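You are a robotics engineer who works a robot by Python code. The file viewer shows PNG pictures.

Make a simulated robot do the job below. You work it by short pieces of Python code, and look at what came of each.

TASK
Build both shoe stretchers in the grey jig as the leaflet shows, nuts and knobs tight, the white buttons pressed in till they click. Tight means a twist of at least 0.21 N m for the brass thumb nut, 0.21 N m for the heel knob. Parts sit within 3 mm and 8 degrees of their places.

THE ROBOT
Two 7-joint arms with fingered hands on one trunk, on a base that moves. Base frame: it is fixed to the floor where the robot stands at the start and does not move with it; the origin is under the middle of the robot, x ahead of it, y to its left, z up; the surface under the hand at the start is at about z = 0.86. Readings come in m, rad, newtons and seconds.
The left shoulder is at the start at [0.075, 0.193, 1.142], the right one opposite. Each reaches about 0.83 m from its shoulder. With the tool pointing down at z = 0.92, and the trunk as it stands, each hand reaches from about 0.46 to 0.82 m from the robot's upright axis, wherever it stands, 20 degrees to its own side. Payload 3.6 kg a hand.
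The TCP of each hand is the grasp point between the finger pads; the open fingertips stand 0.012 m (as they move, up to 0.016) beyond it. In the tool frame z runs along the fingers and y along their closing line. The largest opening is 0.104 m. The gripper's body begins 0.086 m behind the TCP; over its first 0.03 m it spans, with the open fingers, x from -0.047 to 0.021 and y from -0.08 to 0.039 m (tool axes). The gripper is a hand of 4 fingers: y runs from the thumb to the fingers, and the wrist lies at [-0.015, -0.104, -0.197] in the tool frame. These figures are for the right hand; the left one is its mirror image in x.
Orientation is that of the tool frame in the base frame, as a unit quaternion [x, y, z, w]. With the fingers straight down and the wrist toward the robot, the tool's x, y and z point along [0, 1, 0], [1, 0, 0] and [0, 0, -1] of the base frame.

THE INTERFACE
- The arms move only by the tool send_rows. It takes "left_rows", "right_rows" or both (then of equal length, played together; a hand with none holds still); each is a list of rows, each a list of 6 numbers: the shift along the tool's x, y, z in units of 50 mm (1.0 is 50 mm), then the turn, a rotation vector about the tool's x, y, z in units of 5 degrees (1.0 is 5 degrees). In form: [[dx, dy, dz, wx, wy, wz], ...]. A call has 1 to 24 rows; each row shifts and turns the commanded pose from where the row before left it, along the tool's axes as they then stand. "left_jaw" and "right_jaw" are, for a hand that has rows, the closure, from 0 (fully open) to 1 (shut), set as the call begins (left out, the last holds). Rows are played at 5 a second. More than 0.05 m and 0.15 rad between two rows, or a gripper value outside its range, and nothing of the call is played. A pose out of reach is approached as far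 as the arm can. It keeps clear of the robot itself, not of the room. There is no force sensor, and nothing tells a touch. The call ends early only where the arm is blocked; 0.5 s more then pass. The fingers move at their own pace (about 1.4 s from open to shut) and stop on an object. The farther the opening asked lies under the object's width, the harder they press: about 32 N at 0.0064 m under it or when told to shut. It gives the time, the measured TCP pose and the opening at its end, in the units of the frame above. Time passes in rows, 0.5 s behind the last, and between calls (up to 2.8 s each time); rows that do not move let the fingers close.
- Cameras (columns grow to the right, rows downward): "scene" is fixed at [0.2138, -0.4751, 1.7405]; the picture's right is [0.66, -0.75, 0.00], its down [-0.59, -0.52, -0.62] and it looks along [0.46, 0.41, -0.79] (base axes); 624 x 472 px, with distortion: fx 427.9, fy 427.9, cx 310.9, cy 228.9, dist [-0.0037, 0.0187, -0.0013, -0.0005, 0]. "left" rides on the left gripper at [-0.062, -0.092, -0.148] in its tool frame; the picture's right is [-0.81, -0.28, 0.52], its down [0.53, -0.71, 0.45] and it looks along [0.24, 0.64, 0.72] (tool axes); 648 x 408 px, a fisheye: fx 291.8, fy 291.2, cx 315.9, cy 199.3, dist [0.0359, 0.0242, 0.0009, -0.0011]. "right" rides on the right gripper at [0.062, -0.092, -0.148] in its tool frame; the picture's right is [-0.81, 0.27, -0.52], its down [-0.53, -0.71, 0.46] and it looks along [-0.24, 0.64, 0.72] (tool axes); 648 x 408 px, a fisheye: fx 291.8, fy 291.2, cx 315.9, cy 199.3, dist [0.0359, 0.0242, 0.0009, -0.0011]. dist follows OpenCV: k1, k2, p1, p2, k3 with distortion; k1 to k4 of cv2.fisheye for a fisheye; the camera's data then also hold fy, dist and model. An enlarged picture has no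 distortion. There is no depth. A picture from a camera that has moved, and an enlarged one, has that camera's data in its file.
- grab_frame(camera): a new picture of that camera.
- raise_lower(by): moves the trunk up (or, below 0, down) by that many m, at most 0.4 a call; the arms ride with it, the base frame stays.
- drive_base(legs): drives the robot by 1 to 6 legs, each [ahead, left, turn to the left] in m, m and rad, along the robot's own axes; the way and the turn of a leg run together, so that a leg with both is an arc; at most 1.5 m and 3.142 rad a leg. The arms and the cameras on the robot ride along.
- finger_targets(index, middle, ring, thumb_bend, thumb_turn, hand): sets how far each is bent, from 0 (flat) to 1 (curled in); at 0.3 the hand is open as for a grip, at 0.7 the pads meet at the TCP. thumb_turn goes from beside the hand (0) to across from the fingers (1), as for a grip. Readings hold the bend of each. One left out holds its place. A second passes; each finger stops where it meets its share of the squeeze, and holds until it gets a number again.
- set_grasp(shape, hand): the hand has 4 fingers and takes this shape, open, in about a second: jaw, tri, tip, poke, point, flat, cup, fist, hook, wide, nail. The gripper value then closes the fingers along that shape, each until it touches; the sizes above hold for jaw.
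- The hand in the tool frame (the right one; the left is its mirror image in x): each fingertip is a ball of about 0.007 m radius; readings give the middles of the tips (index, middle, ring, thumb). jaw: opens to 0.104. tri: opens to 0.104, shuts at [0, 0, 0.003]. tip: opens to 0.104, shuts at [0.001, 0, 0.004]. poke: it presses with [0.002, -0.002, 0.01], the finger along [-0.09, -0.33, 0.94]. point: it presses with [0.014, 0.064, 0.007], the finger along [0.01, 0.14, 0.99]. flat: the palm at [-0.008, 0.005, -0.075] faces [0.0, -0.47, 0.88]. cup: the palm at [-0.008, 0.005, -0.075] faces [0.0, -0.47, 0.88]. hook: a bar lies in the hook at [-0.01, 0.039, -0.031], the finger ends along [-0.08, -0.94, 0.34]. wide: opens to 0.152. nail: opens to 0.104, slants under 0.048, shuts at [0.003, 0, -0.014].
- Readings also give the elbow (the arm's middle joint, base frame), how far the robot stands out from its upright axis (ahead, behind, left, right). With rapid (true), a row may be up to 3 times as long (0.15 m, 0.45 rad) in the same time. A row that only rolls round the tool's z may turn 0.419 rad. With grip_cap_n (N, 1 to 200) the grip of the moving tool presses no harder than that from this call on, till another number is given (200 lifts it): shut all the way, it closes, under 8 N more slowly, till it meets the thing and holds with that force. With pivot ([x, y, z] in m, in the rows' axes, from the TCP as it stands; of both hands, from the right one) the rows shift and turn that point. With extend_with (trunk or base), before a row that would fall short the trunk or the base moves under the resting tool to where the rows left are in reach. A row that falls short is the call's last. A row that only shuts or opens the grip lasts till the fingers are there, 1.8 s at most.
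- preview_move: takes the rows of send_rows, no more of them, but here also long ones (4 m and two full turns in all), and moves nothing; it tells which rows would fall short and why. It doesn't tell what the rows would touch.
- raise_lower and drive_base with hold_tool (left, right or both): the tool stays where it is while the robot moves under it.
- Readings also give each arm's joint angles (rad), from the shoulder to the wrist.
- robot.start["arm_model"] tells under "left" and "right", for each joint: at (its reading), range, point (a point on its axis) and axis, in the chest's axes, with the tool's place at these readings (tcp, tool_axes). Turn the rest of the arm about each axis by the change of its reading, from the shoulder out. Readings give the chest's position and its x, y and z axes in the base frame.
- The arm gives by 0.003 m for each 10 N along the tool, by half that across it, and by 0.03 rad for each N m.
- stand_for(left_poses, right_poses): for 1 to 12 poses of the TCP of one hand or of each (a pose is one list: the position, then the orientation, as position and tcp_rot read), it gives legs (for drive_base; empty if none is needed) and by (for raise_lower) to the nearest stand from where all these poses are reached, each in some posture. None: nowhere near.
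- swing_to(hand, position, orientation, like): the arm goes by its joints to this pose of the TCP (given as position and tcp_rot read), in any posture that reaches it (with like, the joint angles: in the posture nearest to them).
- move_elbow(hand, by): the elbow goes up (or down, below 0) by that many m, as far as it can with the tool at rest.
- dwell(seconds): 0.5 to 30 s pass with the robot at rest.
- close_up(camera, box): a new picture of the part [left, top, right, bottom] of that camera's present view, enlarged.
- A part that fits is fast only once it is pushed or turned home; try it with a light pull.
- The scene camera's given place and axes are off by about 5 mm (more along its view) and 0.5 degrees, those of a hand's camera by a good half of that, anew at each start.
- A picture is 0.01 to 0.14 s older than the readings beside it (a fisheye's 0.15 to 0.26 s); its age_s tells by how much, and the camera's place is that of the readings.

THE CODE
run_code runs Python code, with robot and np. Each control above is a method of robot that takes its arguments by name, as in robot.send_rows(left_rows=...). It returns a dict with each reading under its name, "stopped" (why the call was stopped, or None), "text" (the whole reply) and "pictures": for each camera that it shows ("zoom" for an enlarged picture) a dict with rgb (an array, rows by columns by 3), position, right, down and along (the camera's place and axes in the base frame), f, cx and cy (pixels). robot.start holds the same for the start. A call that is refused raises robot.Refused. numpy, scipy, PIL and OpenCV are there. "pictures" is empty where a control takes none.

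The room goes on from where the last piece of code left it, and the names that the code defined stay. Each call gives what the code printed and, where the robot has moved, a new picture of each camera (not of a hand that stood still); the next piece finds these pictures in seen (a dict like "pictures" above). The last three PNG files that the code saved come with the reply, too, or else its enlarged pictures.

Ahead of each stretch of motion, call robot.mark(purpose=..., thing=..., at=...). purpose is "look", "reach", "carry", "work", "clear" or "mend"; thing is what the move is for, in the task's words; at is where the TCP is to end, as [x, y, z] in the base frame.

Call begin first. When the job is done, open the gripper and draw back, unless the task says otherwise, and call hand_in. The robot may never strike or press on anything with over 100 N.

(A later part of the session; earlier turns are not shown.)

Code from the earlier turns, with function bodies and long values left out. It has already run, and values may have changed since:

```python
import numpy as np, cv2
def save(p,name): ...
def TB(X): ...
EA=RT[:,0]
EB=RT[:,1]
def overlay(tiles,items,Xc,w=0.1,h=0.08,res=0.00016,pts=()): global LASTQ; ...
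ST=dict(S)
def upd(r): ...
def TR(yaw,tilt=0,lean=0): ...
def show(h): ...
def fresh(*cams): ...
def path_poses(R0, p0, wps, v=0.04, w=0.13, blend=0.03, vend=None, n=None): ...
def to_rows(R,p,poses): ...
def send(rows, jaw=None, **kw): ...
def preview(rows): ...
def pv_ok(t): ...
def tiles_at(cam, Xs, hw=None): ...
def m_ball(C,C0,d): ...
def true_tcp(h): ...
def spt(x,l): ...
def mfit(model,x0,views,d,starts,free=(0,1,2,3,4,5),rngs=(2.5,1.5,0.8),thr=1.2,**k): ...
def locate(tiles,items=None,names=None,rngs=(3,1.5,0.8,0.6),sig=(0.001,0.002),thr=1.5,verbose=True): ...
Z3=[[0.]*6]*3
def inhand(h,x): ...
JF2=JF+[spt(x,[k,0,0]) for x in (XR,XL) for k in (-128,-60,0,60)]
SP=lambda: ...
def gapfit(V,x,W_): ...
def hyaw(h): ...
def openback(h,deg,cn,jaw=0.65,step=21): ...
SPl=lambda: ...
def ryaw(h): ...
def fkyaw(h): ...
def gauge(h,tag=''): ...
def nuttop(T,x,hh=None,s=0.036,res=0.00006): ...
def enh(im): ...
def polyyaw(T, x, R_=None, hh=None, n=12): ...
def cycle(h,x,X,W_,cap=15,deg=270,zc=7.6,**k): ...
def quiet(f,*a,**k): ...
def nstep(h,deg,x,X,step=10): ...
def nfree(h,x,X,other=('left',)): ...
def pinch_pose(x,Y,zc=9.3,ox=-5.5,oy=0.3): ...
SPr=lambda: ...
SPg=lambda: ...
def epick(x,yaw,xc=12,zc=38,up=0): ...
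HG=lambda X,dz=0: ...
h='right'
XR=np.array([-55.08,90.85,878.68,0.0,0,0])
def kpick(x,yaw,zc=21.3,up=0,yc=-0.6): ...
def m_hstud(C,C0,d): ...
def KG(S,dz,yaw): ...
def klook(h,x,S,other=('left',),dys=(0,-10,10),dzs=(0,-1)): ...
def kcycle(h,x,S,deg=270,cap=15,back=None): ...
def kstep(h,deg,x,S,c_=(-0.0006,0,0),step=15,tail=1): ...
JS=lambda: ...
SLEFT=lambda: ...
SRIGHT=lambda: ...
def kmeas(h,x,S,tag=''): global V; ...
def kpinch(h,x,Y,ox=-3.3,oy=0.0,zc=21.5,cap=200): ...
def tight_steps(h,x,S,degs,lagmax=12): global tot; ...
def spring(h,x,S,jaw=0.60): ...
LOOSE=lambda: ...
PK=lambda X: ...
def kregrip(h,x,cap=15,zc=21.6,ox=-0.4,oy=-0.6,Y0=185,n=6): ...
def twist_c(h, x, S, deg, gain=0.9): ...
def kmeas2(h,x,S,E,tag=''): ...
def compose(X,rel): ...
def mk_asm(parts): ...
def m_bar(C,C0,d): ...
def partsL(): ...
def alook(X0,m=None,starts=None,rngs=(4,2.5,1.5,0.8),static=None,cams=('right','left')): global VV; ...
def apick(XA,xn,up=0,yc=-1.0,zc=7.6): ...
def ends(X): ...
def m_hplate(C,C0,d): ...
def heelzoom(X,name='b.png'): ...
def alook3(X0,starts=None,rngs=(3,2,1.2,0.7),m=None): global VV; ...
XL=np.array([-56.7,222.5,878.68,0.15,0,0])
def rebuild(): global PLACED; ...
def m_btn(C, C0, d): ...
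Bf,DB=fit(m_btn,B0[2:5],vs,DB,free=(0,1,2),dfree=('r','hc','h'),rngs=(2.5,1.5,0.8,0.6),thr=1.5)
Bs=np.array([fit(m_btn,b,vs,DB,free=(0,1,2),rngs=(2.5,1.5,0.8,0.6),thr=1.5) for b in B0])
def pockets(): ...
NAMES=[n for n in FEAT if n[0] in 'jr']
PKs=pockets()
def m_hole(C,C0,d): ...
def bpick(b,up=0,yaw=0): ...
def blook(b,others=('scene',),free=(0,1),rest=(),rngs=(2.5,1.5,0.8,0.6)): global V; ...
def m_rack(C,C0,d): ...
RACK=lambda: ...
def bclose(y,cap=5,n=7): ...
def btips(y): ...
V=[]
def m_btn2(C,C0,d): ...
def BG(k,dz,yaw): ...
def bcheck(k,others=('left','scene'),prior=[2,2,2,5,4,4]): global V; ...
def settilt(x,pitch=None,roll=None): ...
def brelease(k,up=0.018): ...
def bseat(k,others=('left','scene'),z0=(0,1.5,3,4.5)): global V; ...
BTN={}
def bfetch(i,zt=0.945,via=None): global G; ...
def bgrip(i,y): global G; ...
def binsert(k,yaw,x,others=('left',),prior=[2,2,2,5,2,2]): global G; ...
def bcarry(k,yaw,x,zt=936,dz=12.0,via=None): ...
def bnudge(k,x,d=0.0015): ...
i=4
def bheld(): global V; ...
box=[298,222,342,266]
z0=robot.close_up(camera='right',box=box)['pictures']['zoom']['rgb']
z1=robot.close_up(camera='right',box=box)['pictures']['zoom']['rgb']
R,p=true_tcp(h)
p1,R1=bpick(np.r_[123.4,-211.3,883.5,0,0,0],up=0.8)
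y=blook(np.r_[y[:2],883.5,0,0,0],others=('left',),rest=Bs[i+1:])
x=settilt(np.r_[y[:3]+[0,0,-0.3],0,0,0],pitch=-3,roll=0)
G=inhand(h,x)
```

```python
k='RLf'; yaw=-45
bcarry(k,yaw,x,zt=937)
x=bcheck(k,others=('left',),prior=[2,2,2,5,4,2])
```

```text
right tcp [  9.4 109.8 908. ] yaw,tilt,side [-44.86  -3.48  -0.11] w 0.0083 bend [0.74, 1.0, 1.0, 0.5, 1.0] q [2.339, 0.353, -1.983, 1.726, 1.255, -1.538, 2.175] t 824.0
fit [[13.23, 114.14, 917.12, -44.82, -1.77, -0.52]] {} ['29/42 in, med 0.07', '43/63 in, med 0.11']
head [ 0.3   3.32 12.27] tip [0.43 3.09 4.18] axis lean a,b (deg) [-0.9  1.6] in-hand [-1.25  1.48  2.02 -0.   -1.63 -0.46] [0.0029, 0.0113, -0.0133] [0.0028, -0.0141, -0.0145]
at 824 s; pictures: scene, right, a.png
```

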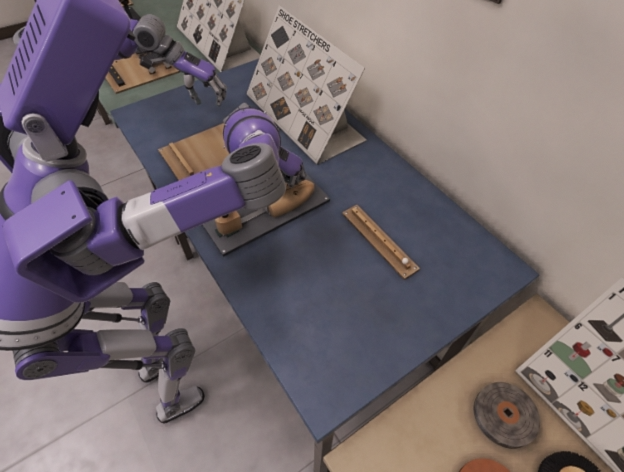

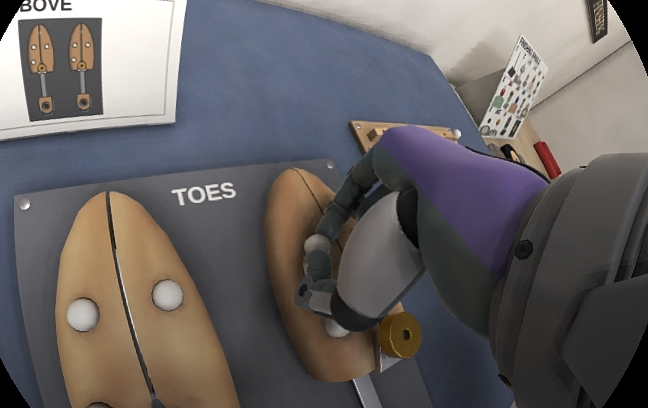

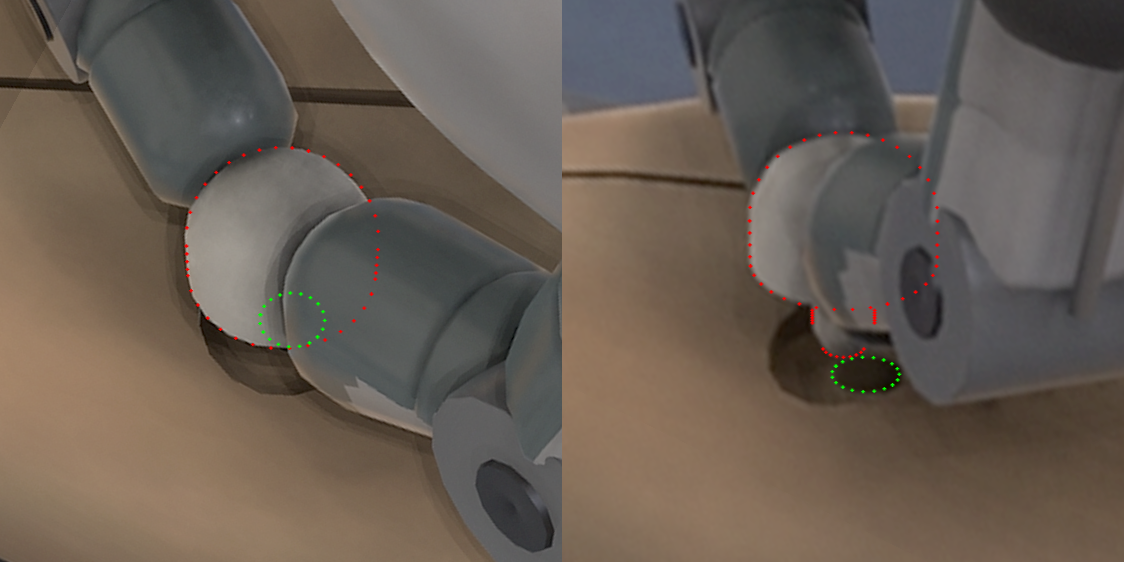

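```python
x=binsert(k,yaw,x)
```

```text
right tcp [  9.3 106.  904.8] yaw,tilt,side [-45.05  -4.91   0.75] w 0.0083 bend [0.74, 1.0, 1.0, 0.5, 1.0] q [2.33, 0.38, -1.976, 1.735, 1.255, -1.517, 2.171] t 825.6
fit [[13.2, 110.81, 914.2, -45.09, 0.3, 0.48]] {} ['26/42 in, med 0.07', '42/63 in, med 0.13']
head [ 0.28 -0.01  9.35] tip [0.3  0.06 1.25] axis lean a,b (deg) [-0.1 -0.6] in-hand [ 0.07  0.04 -0.17 -0.    0.47  0.18] [0.0029, 0.0113, -0.0133] [0.0028, -0.0141, -0.0145]
right tcp [  9.2 104.5 901.2] yaw,tilt,side [-45.18  -4.67   0.32] w 0.0084 bend [0.74, 1.0, 1.0, 0.5, 1.0] q [2.323, 0.374, -1.979, 1.726, 1.251, -1.518, 2.169] t 827.5
fit [[12.82, 110.89, 910.03, -45.1, 2.87, 2.3]] {} ['27/42 in, med 0.07', '45/63 in, med 0.14']
head [-0.1   0.07  5.18] tip [-0.16  0.59 -2.9 ] axis lean a,b (deg) [ 0.4 -3.7] in-hand [-0.37 -0.21  0.03 -0.    2.74  2.22] [0.0044, 0.0113, -0.0136] [0.0028, -0.0141, -0.0145]
at 828 s; pictures: scene, right, a.png
```

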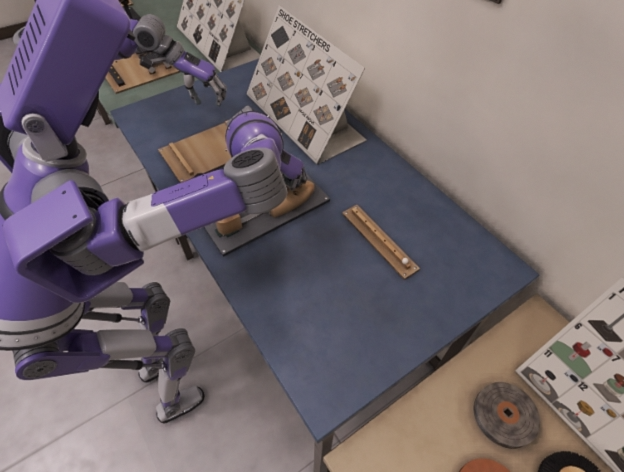

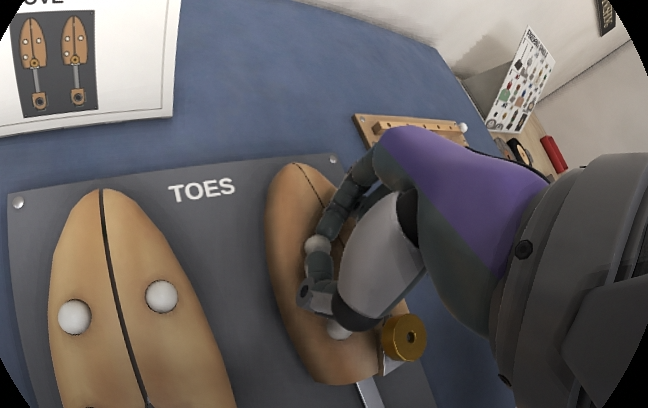

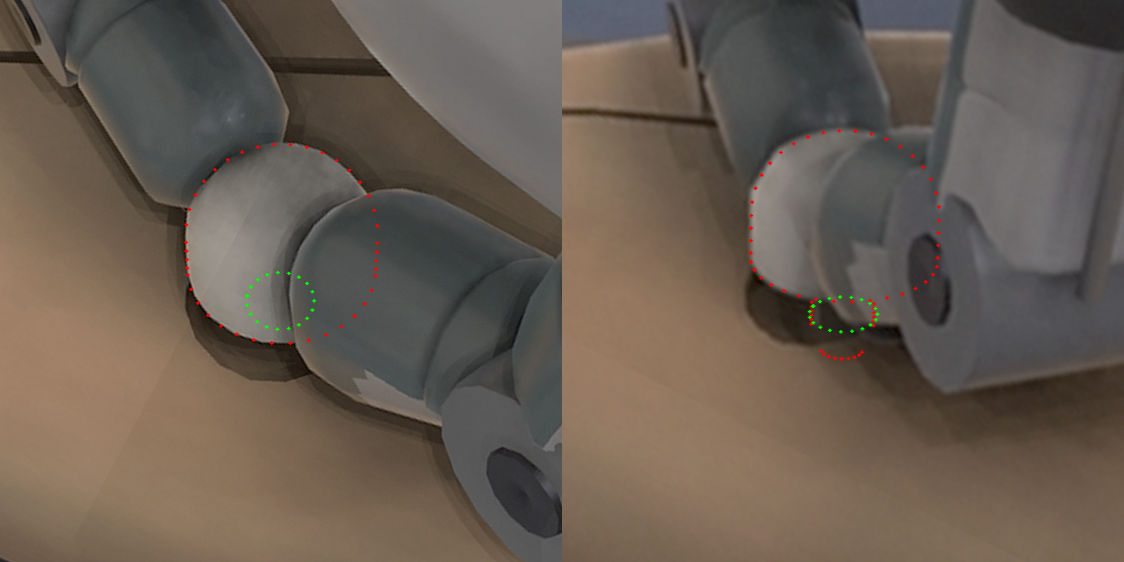

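```python
brelease(k,up=0.022)
BTN[k]=bseat(k,others=('left',))
```

```text
right tcp [ 11.  105.1 922.1] yaw,tilt,side [-44.96  -5.02   0.31] w 0.0255 bend [0.71, 0.93, 0.95, 0.5, 1.0] q [2.393, 0.377, -1.979, 1.735, 1.311, -1.529, 2.149] t 830.3
fit [[12.47, 111.12, 906.37, 0.0, -0.54, 0.47]] {} ['37/42 in, med 0.07', '33/42 in, med 0.16']
RLf head [-0.46  0.3   1.53] tilt [-0.5  0.5]
at 830 s; pictures: scene, right, a.png
```

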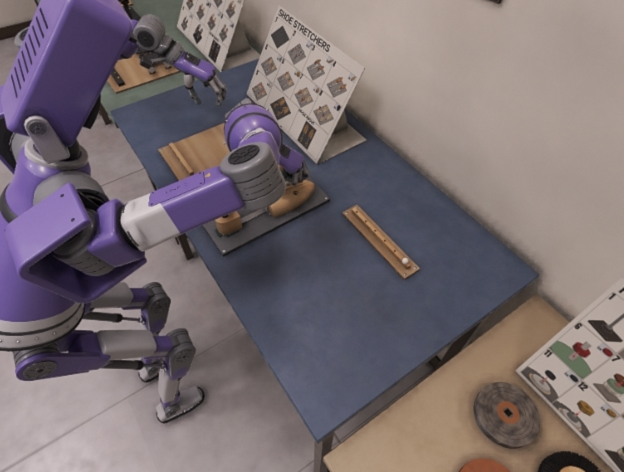

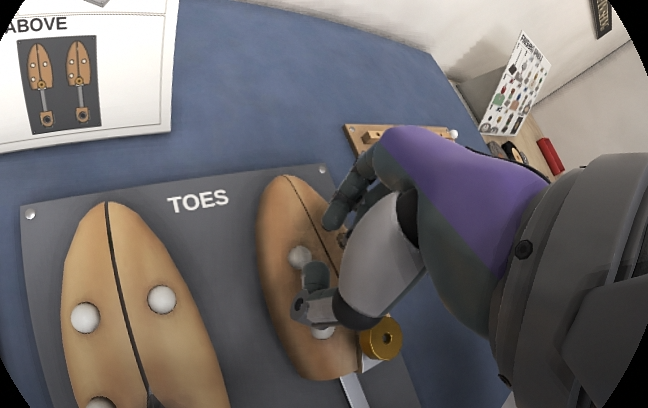

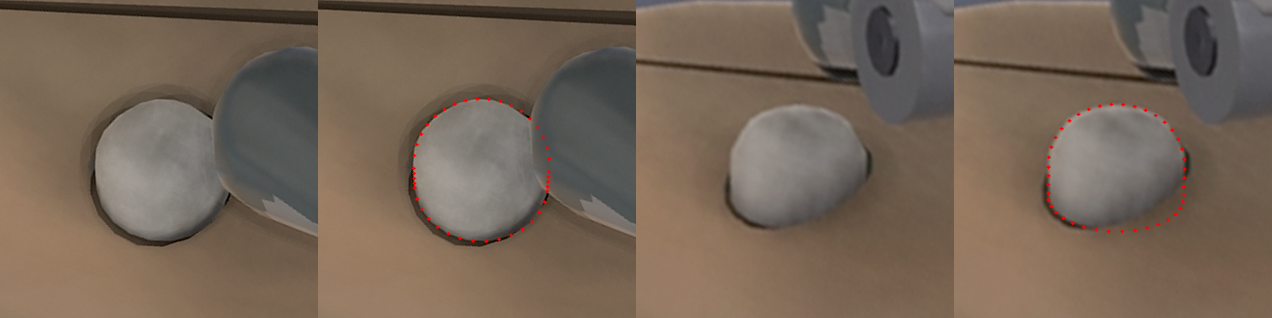

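```python
i=5
Bs[5][1]-=1.0
y=bfetch(i,zt=0.938); btips(y)
```

```text
right tcp [ 124.3 -251.3  879.7] yaw,tilt,side [ 0.02 -0.3  -0.2 ] w 0.0278 bend [0.71, 0.93, 0.95, 0.5, 1.0] q [2.204, 0.962, -1.988, 1.037, 1.758, -0.675, 0.056] t 833.4
locate r305 [-0.3 -2.2  0.7  3.1  0.3 -2.6] 263/337 in true tcp [ 125.  -251.   880.5]
locate l220 [ 1.2  1.2  1.6  1.2 -2.8  1.4] 1440/2303 in true tcp [-44.7 440.9 998.4]
fit [[123.41, -248.29, 883.5, 0.0, 0.0, 0.0]] {} ['38/42 in, med 0.04']
button in tool [ 0.1 -0.8  5.7] moved [0.  1.1 0. ] [0.0022, 0.0204, -0.0139] [0.0017, -0.0221, -0.0149]
tips rel button (tool axes, z up) [[-0.5, 22.0, 10.9], [-1.0, -20.5, 11.9]]
at 833 s; pictures: scene, right, a.png
```

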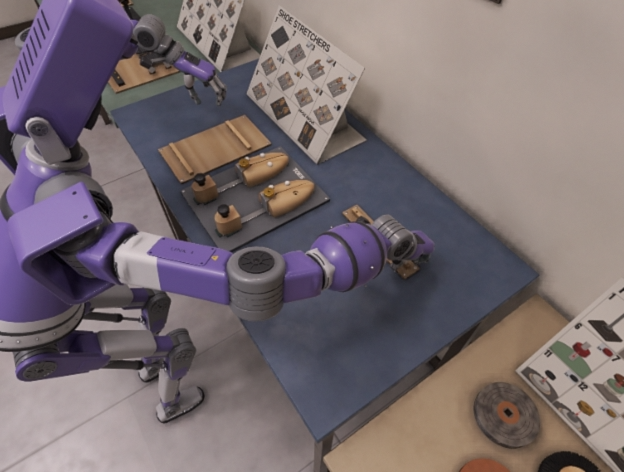

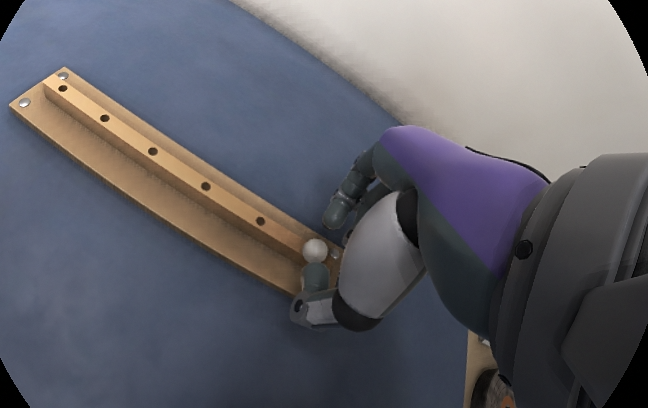

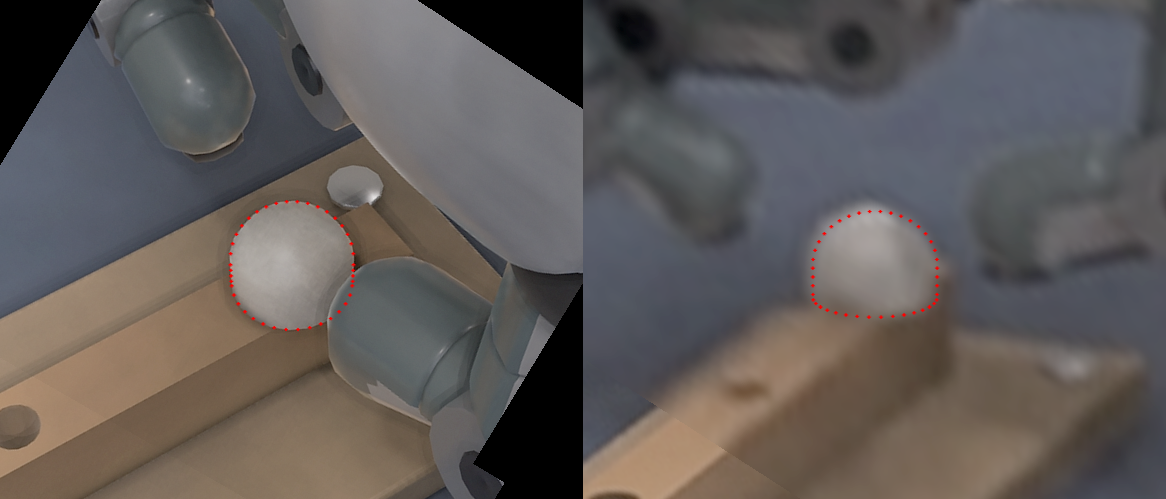

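```python
R,p=true_tcp(h); p1,R1=bpick(y,up=1.0)
send({h:to_rows(R,p,[(p+0.65*(p1-p),R1),(p1,R1)])+Z3[:1]},{h:1-0.022/0.104}); fresh(h); show(h)
y=blook(np.r_[y[:2],883.5,0,0,0],others=('left',),rest=Bs[i+1:]); btips(y)
```

```text
right tcp [ 121.5 -252.5  875.9] yaw,tilt,side [-0.3  -0.02  0.16] w 0.022 bend [0.72, 0.94, 0.96, 0.5, 1.0] q [2.196, 0.97, -1.99, 1.047, 1.751, -0.658, 0.073] t 834.5
locate r306 [ 0.1 -2.3  1.7  2.   0.7 -0.6] 224/324 in true tcp [ 123.9 -251.5  875.1]
locate l221 [ 1.2  1.3  1.8  1.1 -2.5  1.2] 1411/2292 in true tcp [-44.7 440.9 998.1]
fit [[123.79, -248.52, 883.5, 0.0, 0.0, 0.0]] {} ['38/42 in, med 0.04']
button in tool [0.4 0.7 0.3] moved [ 0.4 -0.2  0. ] [0.002, 0.0184, -0.0138] [0.0022, -0.0184, -0.0143]
tips rel button (tool axes, z up) [[-1.0, 18.5, 5.4], [-0.8, -18.3, 5.9]]
at 834 s; pictures: scene, right, a.png
```

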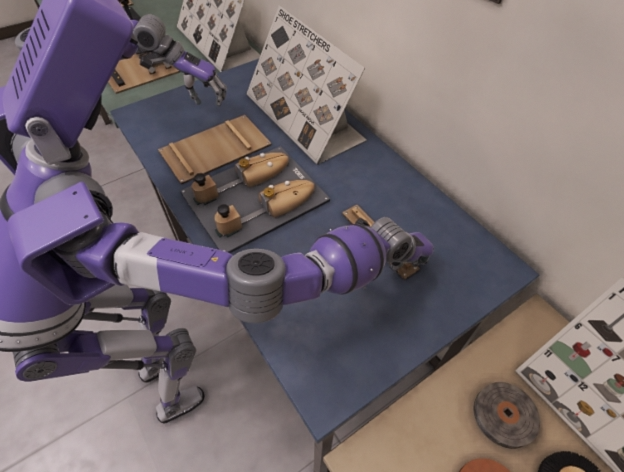

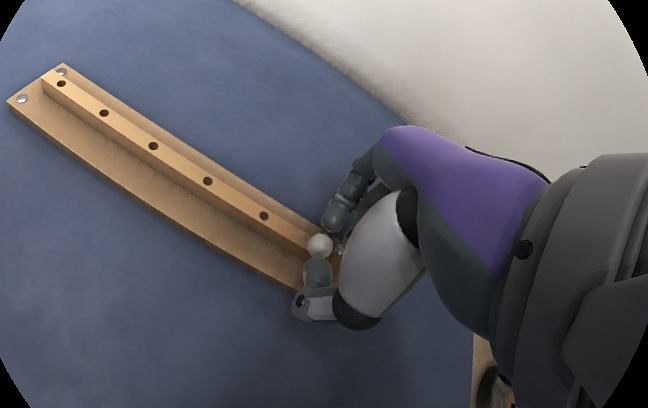

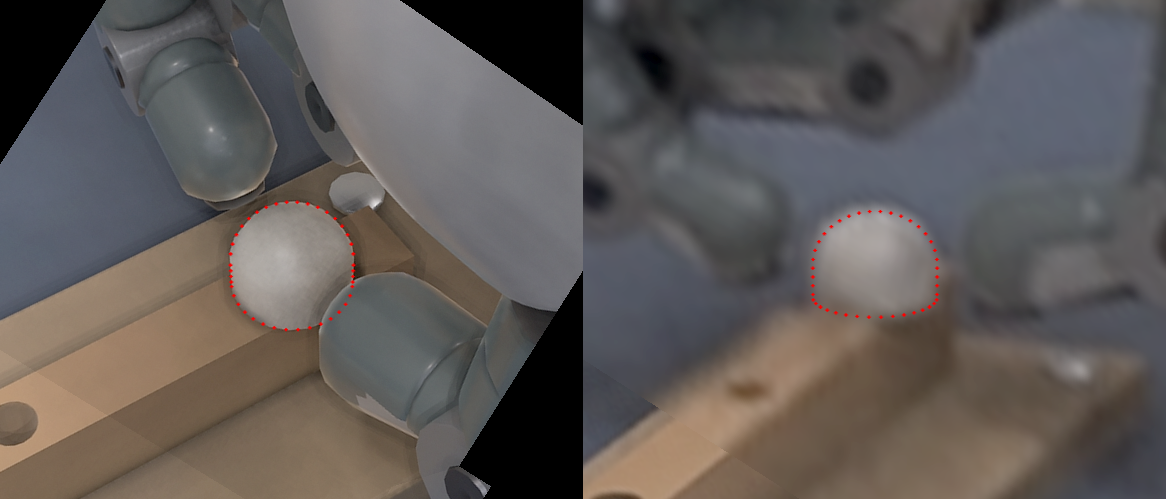

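```python
send({h:[[0.4/50,0,0.3/50,0,0,0]]+[[0.]*6]*5},{h:1.0},grip_cap_n=5); fresh(h); show(h)
y=blook(np.r_[y[:2],883.5,0,0,0],others=('left',),rest=Bs[i+1:]); btips(y)
x=settilt(np.r_[y[:3]+[0,0,-0.3],0,0,0],pitch=-3.5,roll=0); G=inhand(h,x); print(G)
```

```text
right tcp [ 121.8 -252.3  876.3] yaw,tilt,side [-0.3  -0.02  0.16] w 0.0103 bend [0.74, 0.99, 1.0, 0.5, 1.0] q [2.196, 0.969, -1.99, 1.047, 1.752, -0.66, 0.072] t 836.4
locate r307 [ 0.2 -2.3  1.7  2.1  0.5 -0.8] 231/323 in true tcp [ 124.2 -251.3  875.5]
locate l221 [ 1.2  1.3  1.8  1.2 -2.6  1.3] 1419/2292 in true tcp [-44.7 440.9 998.1]
fit [[123.12, -247.94, 883.5, 0.0, 0.0, 0.0]] {} ['28/42 in, med 0.04']
button in tool [ 0.8 -0.3  0.7] moved [-0.7  0.6  0. ] [0.0041, 0.012, -0.0142] [0.0029, -0.0131, -0.0156]
tips rel button (tool axes, z up) [[0.7, 13.1, 6.2], [-0.5, -12.0, 7.6]]
(array([[ 0.0042,  1.    ,  0.0036],
       [ 0.9983, -0.004 , -0.0587],
       [-0.0587,  0.0039, -0.9983]]), array([ 0.0034, -0.0008, -0.0077]))
at 836 s; pictures: scene, right, a.png
```

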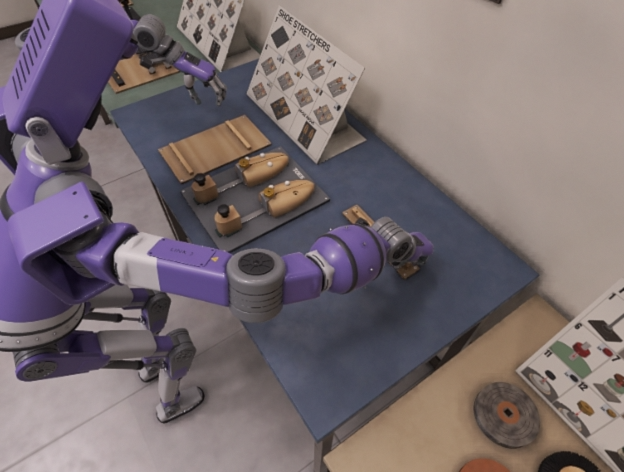

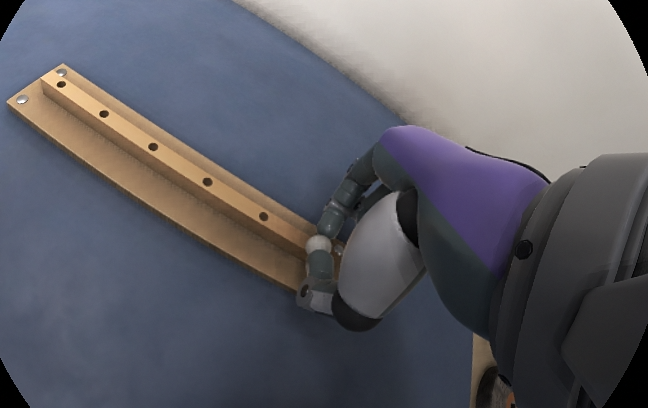

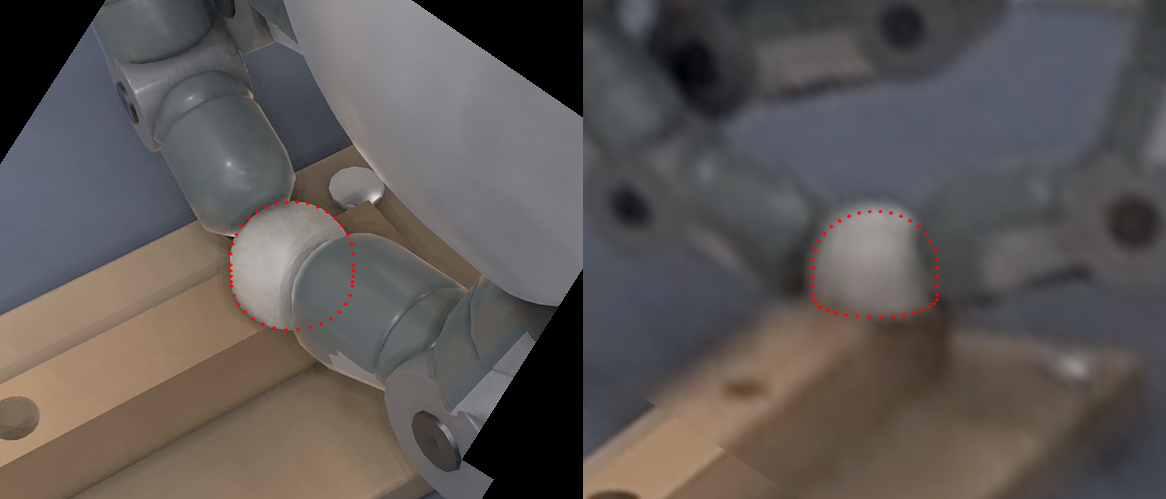

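```python
k='RRf'; yaw=45
bcarry(k,yaw,x,zt=936)
x=bcheck(k,others=('left',),prior=[2,2,2,5,4,2])
```

```text
right tcp [ 15.   66.3 908. ] yaw,tilt,side [44.77 -3.78  0.61] w 0.009 bend [0.74, 1.0, 1.0, 0.5, 1.0] q [2.33, 0.81, -1.967, 1.773, 1.585, -0.745, 0.194] t 840.7
fit [[10.85, 68.67, 915.93, 45.04, -2.91, 0.32]] {} ['28/42 in, med 0.05', '38/63 in, med 0.17']
head [-2.45 -0.53 11.14] tip [-2.19 -0.2   3.05] axis lean a,b (deg) [-1.8 -2.3] in-hand [-1.22  0.31 -0.56  0.02 -3.38  0.01] [0.0033, 0.0112, -0.0137] [0.0021, -0.0147, -0.0147]
at 841 s; pictures: scene, right, a.png
```

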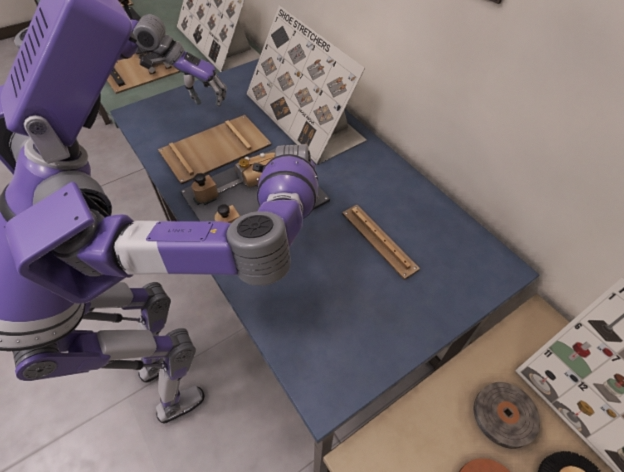

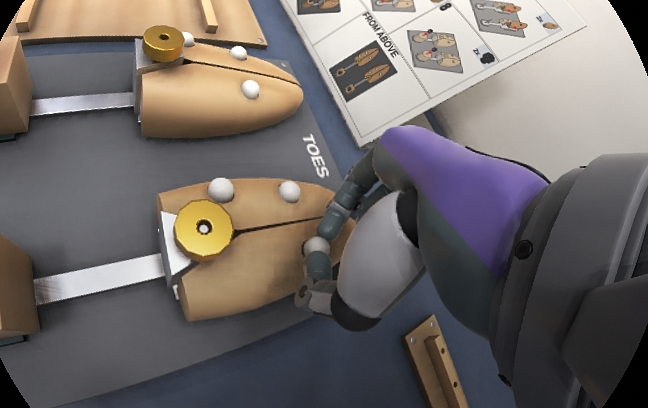

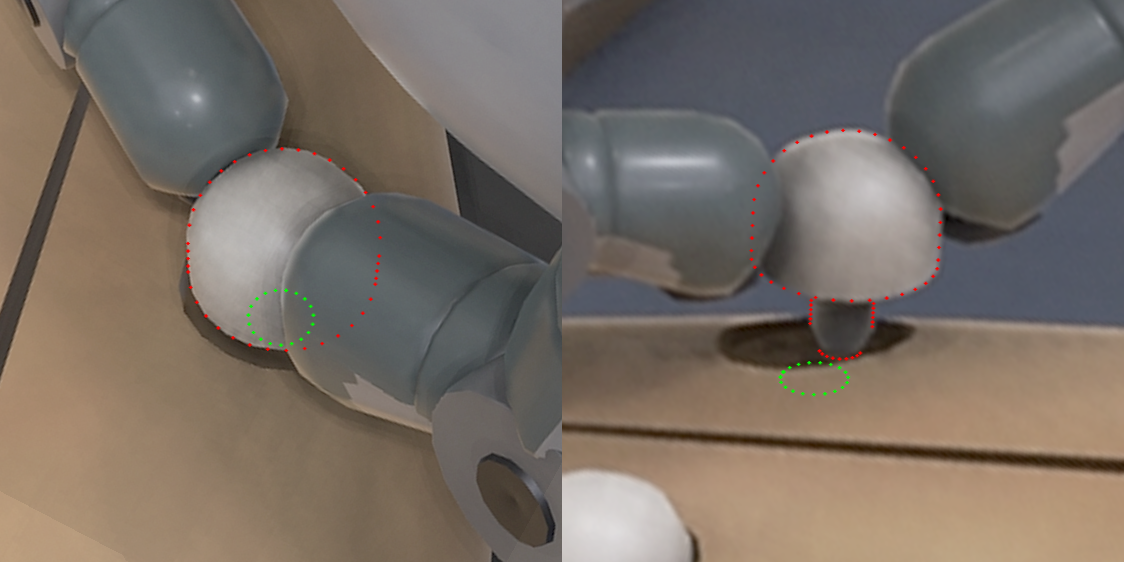

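```python
x=binsert(k,yaw,x)
```

```text
right tcp [ 16.   65.6 906.7] yaw,tilt,side [44.7  -6.63  0.03] w 0.009 bend [0.74, 1.0, 1.0, 0.5, 1.0] q [2.332, 0.771, -1.969, 1.733, 1.606, -0.792, 0.183] t 842.2
fit [[13.57, 68.98, 913.56, 45.1, 0.16, -1.78]] {} ['27/42 in, med 0.04', '35/63 in, med 0.15']
head [ 0.27 -0.21  8.77] tip [ 0.43 -0.41  0.67] axis lean a,b (deg) [-1.2  1.4] in-hand [-0.08 -0.02  0.09  0.    0.23 -1.55] [0.0033, 0.0112, -0.0137] [0.0021, -0.0147, -0.0147]
right tcp [ 15.5  65.7 902.9] yaw,tilt,side [44.54 -6.32  1.79] w 0.0096 bend [0.74, 1.0, 1.0, 0.5, 1.0] q [2.313, 0.778, -1.957, 1.719, 1.637, -0.784, 0.162] t 844.1
fit [[13.36, 70.0, 910.74, 44.61, 0.48, 1.38]] {} ['28/42 in, med 0.06', '41/63 in, med 0.14']
head [0.06 0.81 5.95] tip [-0.13  0.9  -2.15] axis lean a,b (deg) [ 1.3 -0.6] in-hand [ 0.5   0.18  0.17 -0.    0.7   1.29] [0.0042, 0.011, -0.0136] [0.0021, -0.0147, -0.0147]
at 844 s; pictures: scene, right, a.png
```

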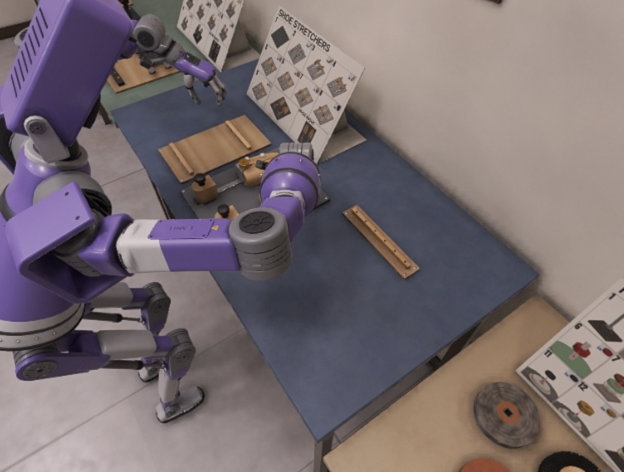

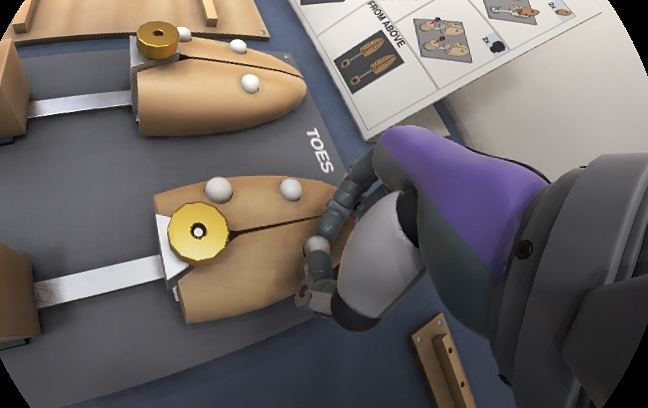

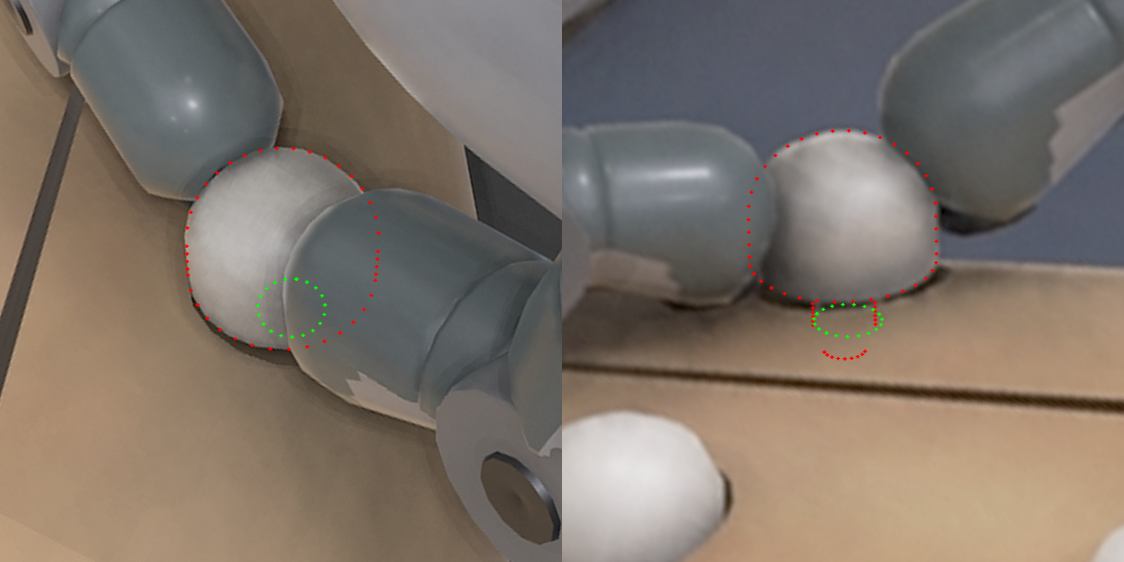

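```python
brelease(k,up=0.036)
BTN[k]=bseat(k,others=('left',))
```

```text
right tcp [ 15.3  65.8 937.9] yaw,tilt,side [44.54 -6.32  1.79] w 0.0245 bend [0.71, 0.93, 0.95, 0.5, 1.0] q [2.417, 0.785, -1.962, 1.733, 1.721, -0.838, 0.143] t 846.8
fit [[13.09, 68.93, 906.12, 0.0, -0.74, 0.98]] {} ['29/34 in, med 0.09', '34/42 in, med 0.09']
RRf head [-0.21 -0.27  1.33] tilt [-0.7  1. ]
at 847 s; pictures: scene, right, a.png
```

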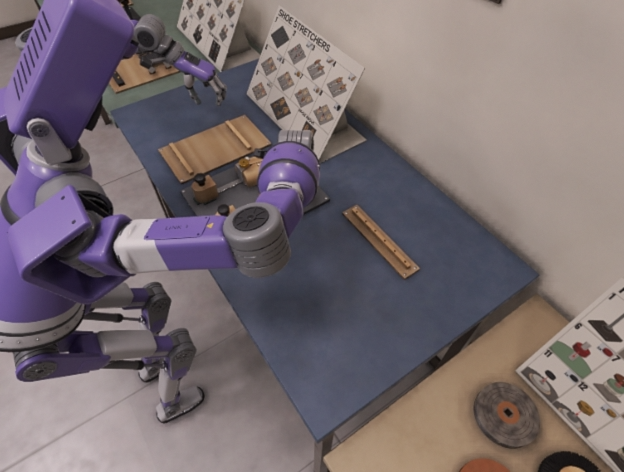

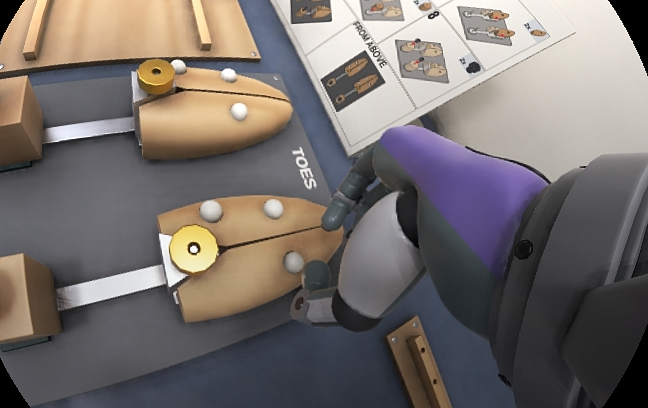

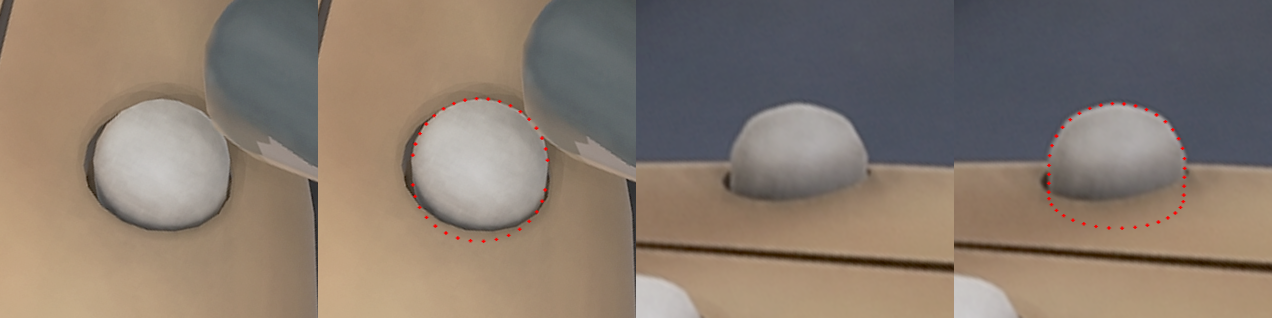

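```python
robot.mark(purpose='reach',thing='white button',at=[float(v) for v in spt(BTN['RRf'],[0,0,20.5])])
r=robot.set_grasp(shape='poke',hand='right'); upd(r); fresh(h,'left','scene'); show(h)
print(ST[h+'_fingertips'])
R,p=true_tcp(h)
c=p+R@np.array([-0.01,0,-0.035])
pts=[c+np.array(d)/1000 for d in ((0,0,0),(50,0,0),(-50,0,0),(0,0,50),(0,0,-50),(0,50,0),(0,-50,0),(-60,0,40),(50,0,40))]
ims=[]
for cam in ('left','scene'):
    T=tiles_at(cam,pts)
    ims.append(overlay(T,[],c,0.2,0.17,0.00028))
save(np.hstack(ims),'a.png')
```

```text
right tcp [ 15.1  66.2 938. ] yaw,tilt,side [44.54 -6.32  1.79] w 0.0001 bend [0.65, 0.9, 0.92, 1.0, 0.94] q [2.417, 0.785, -1.962, 1.733, 1.721, -0.84, 0.145] t 848.4
[[0.001, 0.0068, 0.0052], [-0.0091, -0.0038, -0.0423], [-0.0248, -0.0073, -0.0503], [0.0111, 0.0002, -0.0384]]
at 848 s; pictures: scene, right, a.png
```

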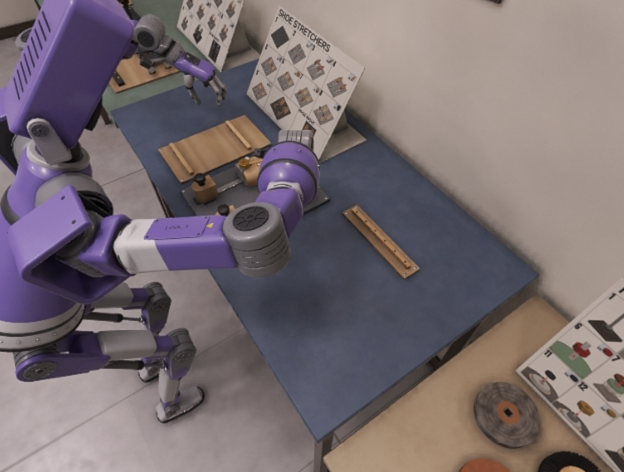

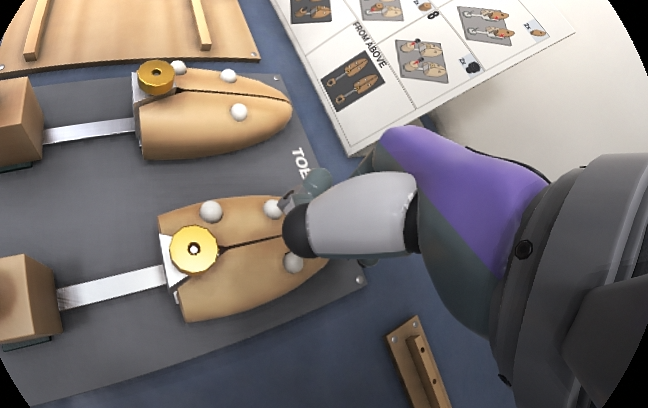

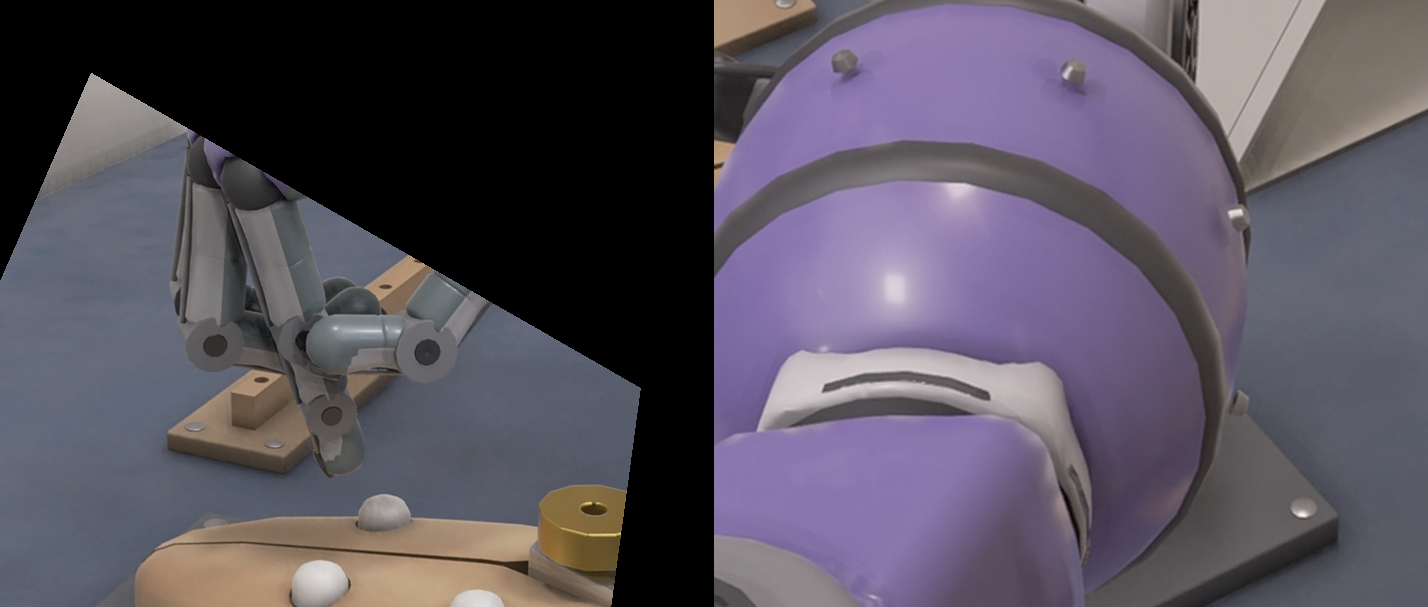

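```python
from scipy.optimize import least_squares
FD=np.array([-0.09,-0.33,0.94]); FD/=np.linalg.norm(FD)
CT=np.array([0.0015,0.0065,0.0052])
PY={'RRf':(35,5),'RLf':(-10,-5),'RLr':(-10,-9),'LLr':(-10,-9),'LLf':(-10,-5),'LRf':(30,5)}
def pdir(k):
    an=np.radians(PY[k][1]); return EB*np.sin(an)+np.array([0,0,-np.cos(an)])
def pR(k):
    s=least_squares(lambda v:TR(PY[k][0],v[0],v[1])@FD-pdir(k),[19,0]).x; return TR(PY[k][0],*s),s
def ptip(k,gap):
    return spt(np.r_[BTN[k][:3],0,0,0],[0,0,1.6])-pdir(k)*(15.8+gap)/1000
def ppose(k,gap):
    R,_=pR(k); return ptip(k,gap)-R@CT,R
R0,p0=true_tcp(h)
for k_ in PY:
    p1,R1=ppose(k_,-10); print(k_,np.round(pR(k_)[1],1),np.round(TB(p1)*1000,1))
    # thumb knuckle and curled fingers against the nut
    X=XL if k_[0]=='L' else XR; p1,R1=ppose(k_,-2)
    for nm,q,rr in (('thumb IP',[0.008,-0.036,-0.029],9),('thumb tip',[0.011,0,-0.0384],7),('mid',[-0.009,0.01,-0.033],9),('ring',[-0.03,0.01,-0.038],9),('ringPIP',[-0.033,0.03,-0.032],9)):
        w=TB(p1+R1@np.array(q))*1000; dr=max(np.hypot(*(w[:2]-X[:2]))-14,0); dz=max(w[2]-938,0)
        print('   ',nm,np.round(w-[X[0],X[1],0],0),'clear of nut',round(np.hypot(dr,dz)-rr,1),end=';')
    print()
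    p1,R1=ppose(k_,-10)
    rows=to_rows(R0,p0,path_poses(R0,p0,[(p1+[0,0,0.03],R1),(p1,R1)],v=0.04,w=0.12,blend=0.01,vend=0.01))
    t=preview({h:rows}); print('    ',pv_ok(t),len(rows))
```

```text
RRf [22.2  9.8] [  8.   62.  915.6]
    thumb IP [ 25. -53. 938.] clear of nut 35.3;    thumb tip [ 48. -35. 960.] clear of nut 43.7;    mid [ 69. -43. 956.] clear of nut 60.9;    ring [ 81. -61. 957.] clear of nut 80.6;    ringPIP [100. -50. 959.] clear of nut 90.8;
     True 8
RLf [20.2  0.3] [  4.4 111.5 916.4]
    thumb IP [ 18.  37. 939.] clear of nut 17.8;    thumb tip [ 48.  34. 960.] clear of nut 43.5;    mid [ 56.  13. 959.] clear of nut 39.1;    ring [ 51.  -8. 963.] clear of nut 36.0;    ringPIP [ 71. -14. 965.] clear of nut 54.9;
     True 12
RLr [21.1 -3.9] [-42.4 117.9 922.1]
    thumb IP [-29.  46. 944.] clear of nut 31.4;    thumb tip [  2.  44. 965.] clear of nut 33.4;    mid [  9.  22. 965.] clear of nut 19.6;    ring [  3.   2. 971.] clear of nut 23.9;    ringPIP [ 23.  -5. 973.] clear of nut 26.9;
     True 12
LLr [21.1 -3.9] [-43.5 250.1 922.4]
    thumb IP [-28.  46. 944.] clear of nut 31.7;    thumb tip [  2.  45. 965.] clear of nut 34.1;    mid [  9.  23. 965.] clear of nut 20.2;    ring [  3.   3. 971.] clear of nut 24.2;    ringPIP [ 23.  -4. 973.] clear of nut 27.3;
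     True 12
LLf [20.2  0.3] [  3.7 244.  916. ]
    thumb IP [ 19.  38. 939.] clear of nut 18.9;    thumb tip [ 49.  35. 960.] clear of nut 44.5;    mid [ 57.  14. 958.] clear of nut 39.9;    ring [ 52.  -7. 963.] clear of nut 36.5;    ringPIP [ 72. -13. 964.] clear of nut 55.4;
     True 12
LRf [21.8 10.1] [  5.6 195.  915.7]
    thumb IP [ 22. -48. 938.] clear of nut 29.9;    thumb tip [ 47. -32. 961.] clear of nut 41.8;    mid [ 68. -42. 956.] clear of nut 59.1;    ring [ 78. -61. 957.] clear of nut 78.1;    ringPIP [ 97. -52. 959.] clear of nut 89.4;
     True 8
at 848 s; pictures: scene
```

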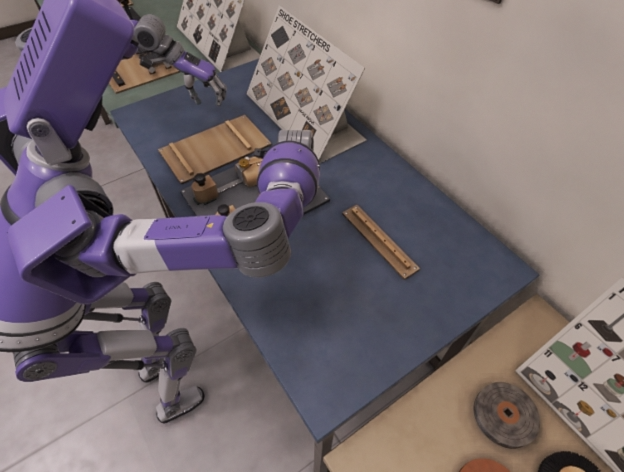

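```python
def plook(k,free=(2,),name='a.png'):
    global V
    fresh(h,'left'); V=[]; pk=PKs[k]; b0=np.r_[BTN[k][:3],0,0,0]
    others=[(m_btn,np.r_[BTN[j][:3],0,0,0],DB) for j in ()]
    for cam in (h,'left'):
        T=tiles_at(cam,[spt(pk,[0,0,10]),spt(pk,[16,0,16]),spt(pk,[-16,0,16]),spt(pk,[0,0,30])]+list(JF2)+[spt(v,[0,0,0]) for v in PKs.values()]+[spt(X,[dx,dy,10]) for X in (XL,XR) for dx,dy in ((120,0),(0,30),(0,-30),(-70,0))])
        if T: locate(T,SP(),NAMES,rngs=(4,2.5,1.5,0.8,0.6),verbose=False); V.append(T)
    R,p=true_tcp(h); c=p+R@np.array(ST[h+'_fingertips'][0]); e=c-ptip(k,0); d=pdir(k); lat=e-(e@d)*d
    x=mfit(m_btn,b0,V[1:],DB,[np.r_[0,0,dz,0,0,0] for dz in (0,-0.7,-1.4)],free=free,rngs=(1.0,0.7,0.5),thr=1.2)
    print(k,'tip gap %.1f'%(-e@d*1000),'lateral a,b',np.round([lat@EA*1000,lat@EB*1000],1),'tip reading',ST[h+'_fingertips'][0],'head',np.round(x[:3]-pk[:3],2))
    xc=np.r_[TB(c)*1000,0,0,0]
    save(np.hstack([overlay(V[1],[],spt(pk,[0,0,14]),0.04,0.05,0.00009),overlay(V[1],[(m_btn,x,DB),(m_ball,xc,{})],spt(pk,[0,0,14]),0.04,0.05,0.00009),overlay(V[0],[(m_btn,x,DB),(m_ball,xc,{})],spt(pk,[0,0,10]),0.04,0.05,0.00009)]),name)
    return x,e
k='RRf'
R0,p0=true_tcp(h); p1,R1=ppose(k,5)
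robot.mark(purpose='reach',thing='white button',at=[float(v) for v in ppose(k,0)[0]])
rows=to_rows(R0,p0,path_poses(R0,p0,[(p1+[0,0,0.004],R1),(p1,R1)],v=0.02,w=0.11,blend=0.002,vend=0.003))+Z3[:2]
t=preview({h:rows}); assert pv_ok(t),t
assert send({h:rows}); fresh(h); show(h)
x,e=plook(k)
```

```text
right tcp [ 10.3  61.3 928.6] yaw,tilt,side [35.36 22.07  9.66] w 0.0001 bend [0.71, 0.93, 0.95, 1.0, 1.0] q [2.203, 1.11, -1.906, 1.998, 1.161, -0.305, 0.572] t 850.6
fit [[13.09, 68.93, 906.21, 0.0, 0.0, 0.0]] {} ['26/42 in, med 0.08']
RRf tip gap 5.1 lateral a,b [-1.9 -0.7] tip reading [0.0021, 0.0014, 0.003] head [-0.21 -0.27  1.42]
at 851 s; pictures: scene, right, a.png
```

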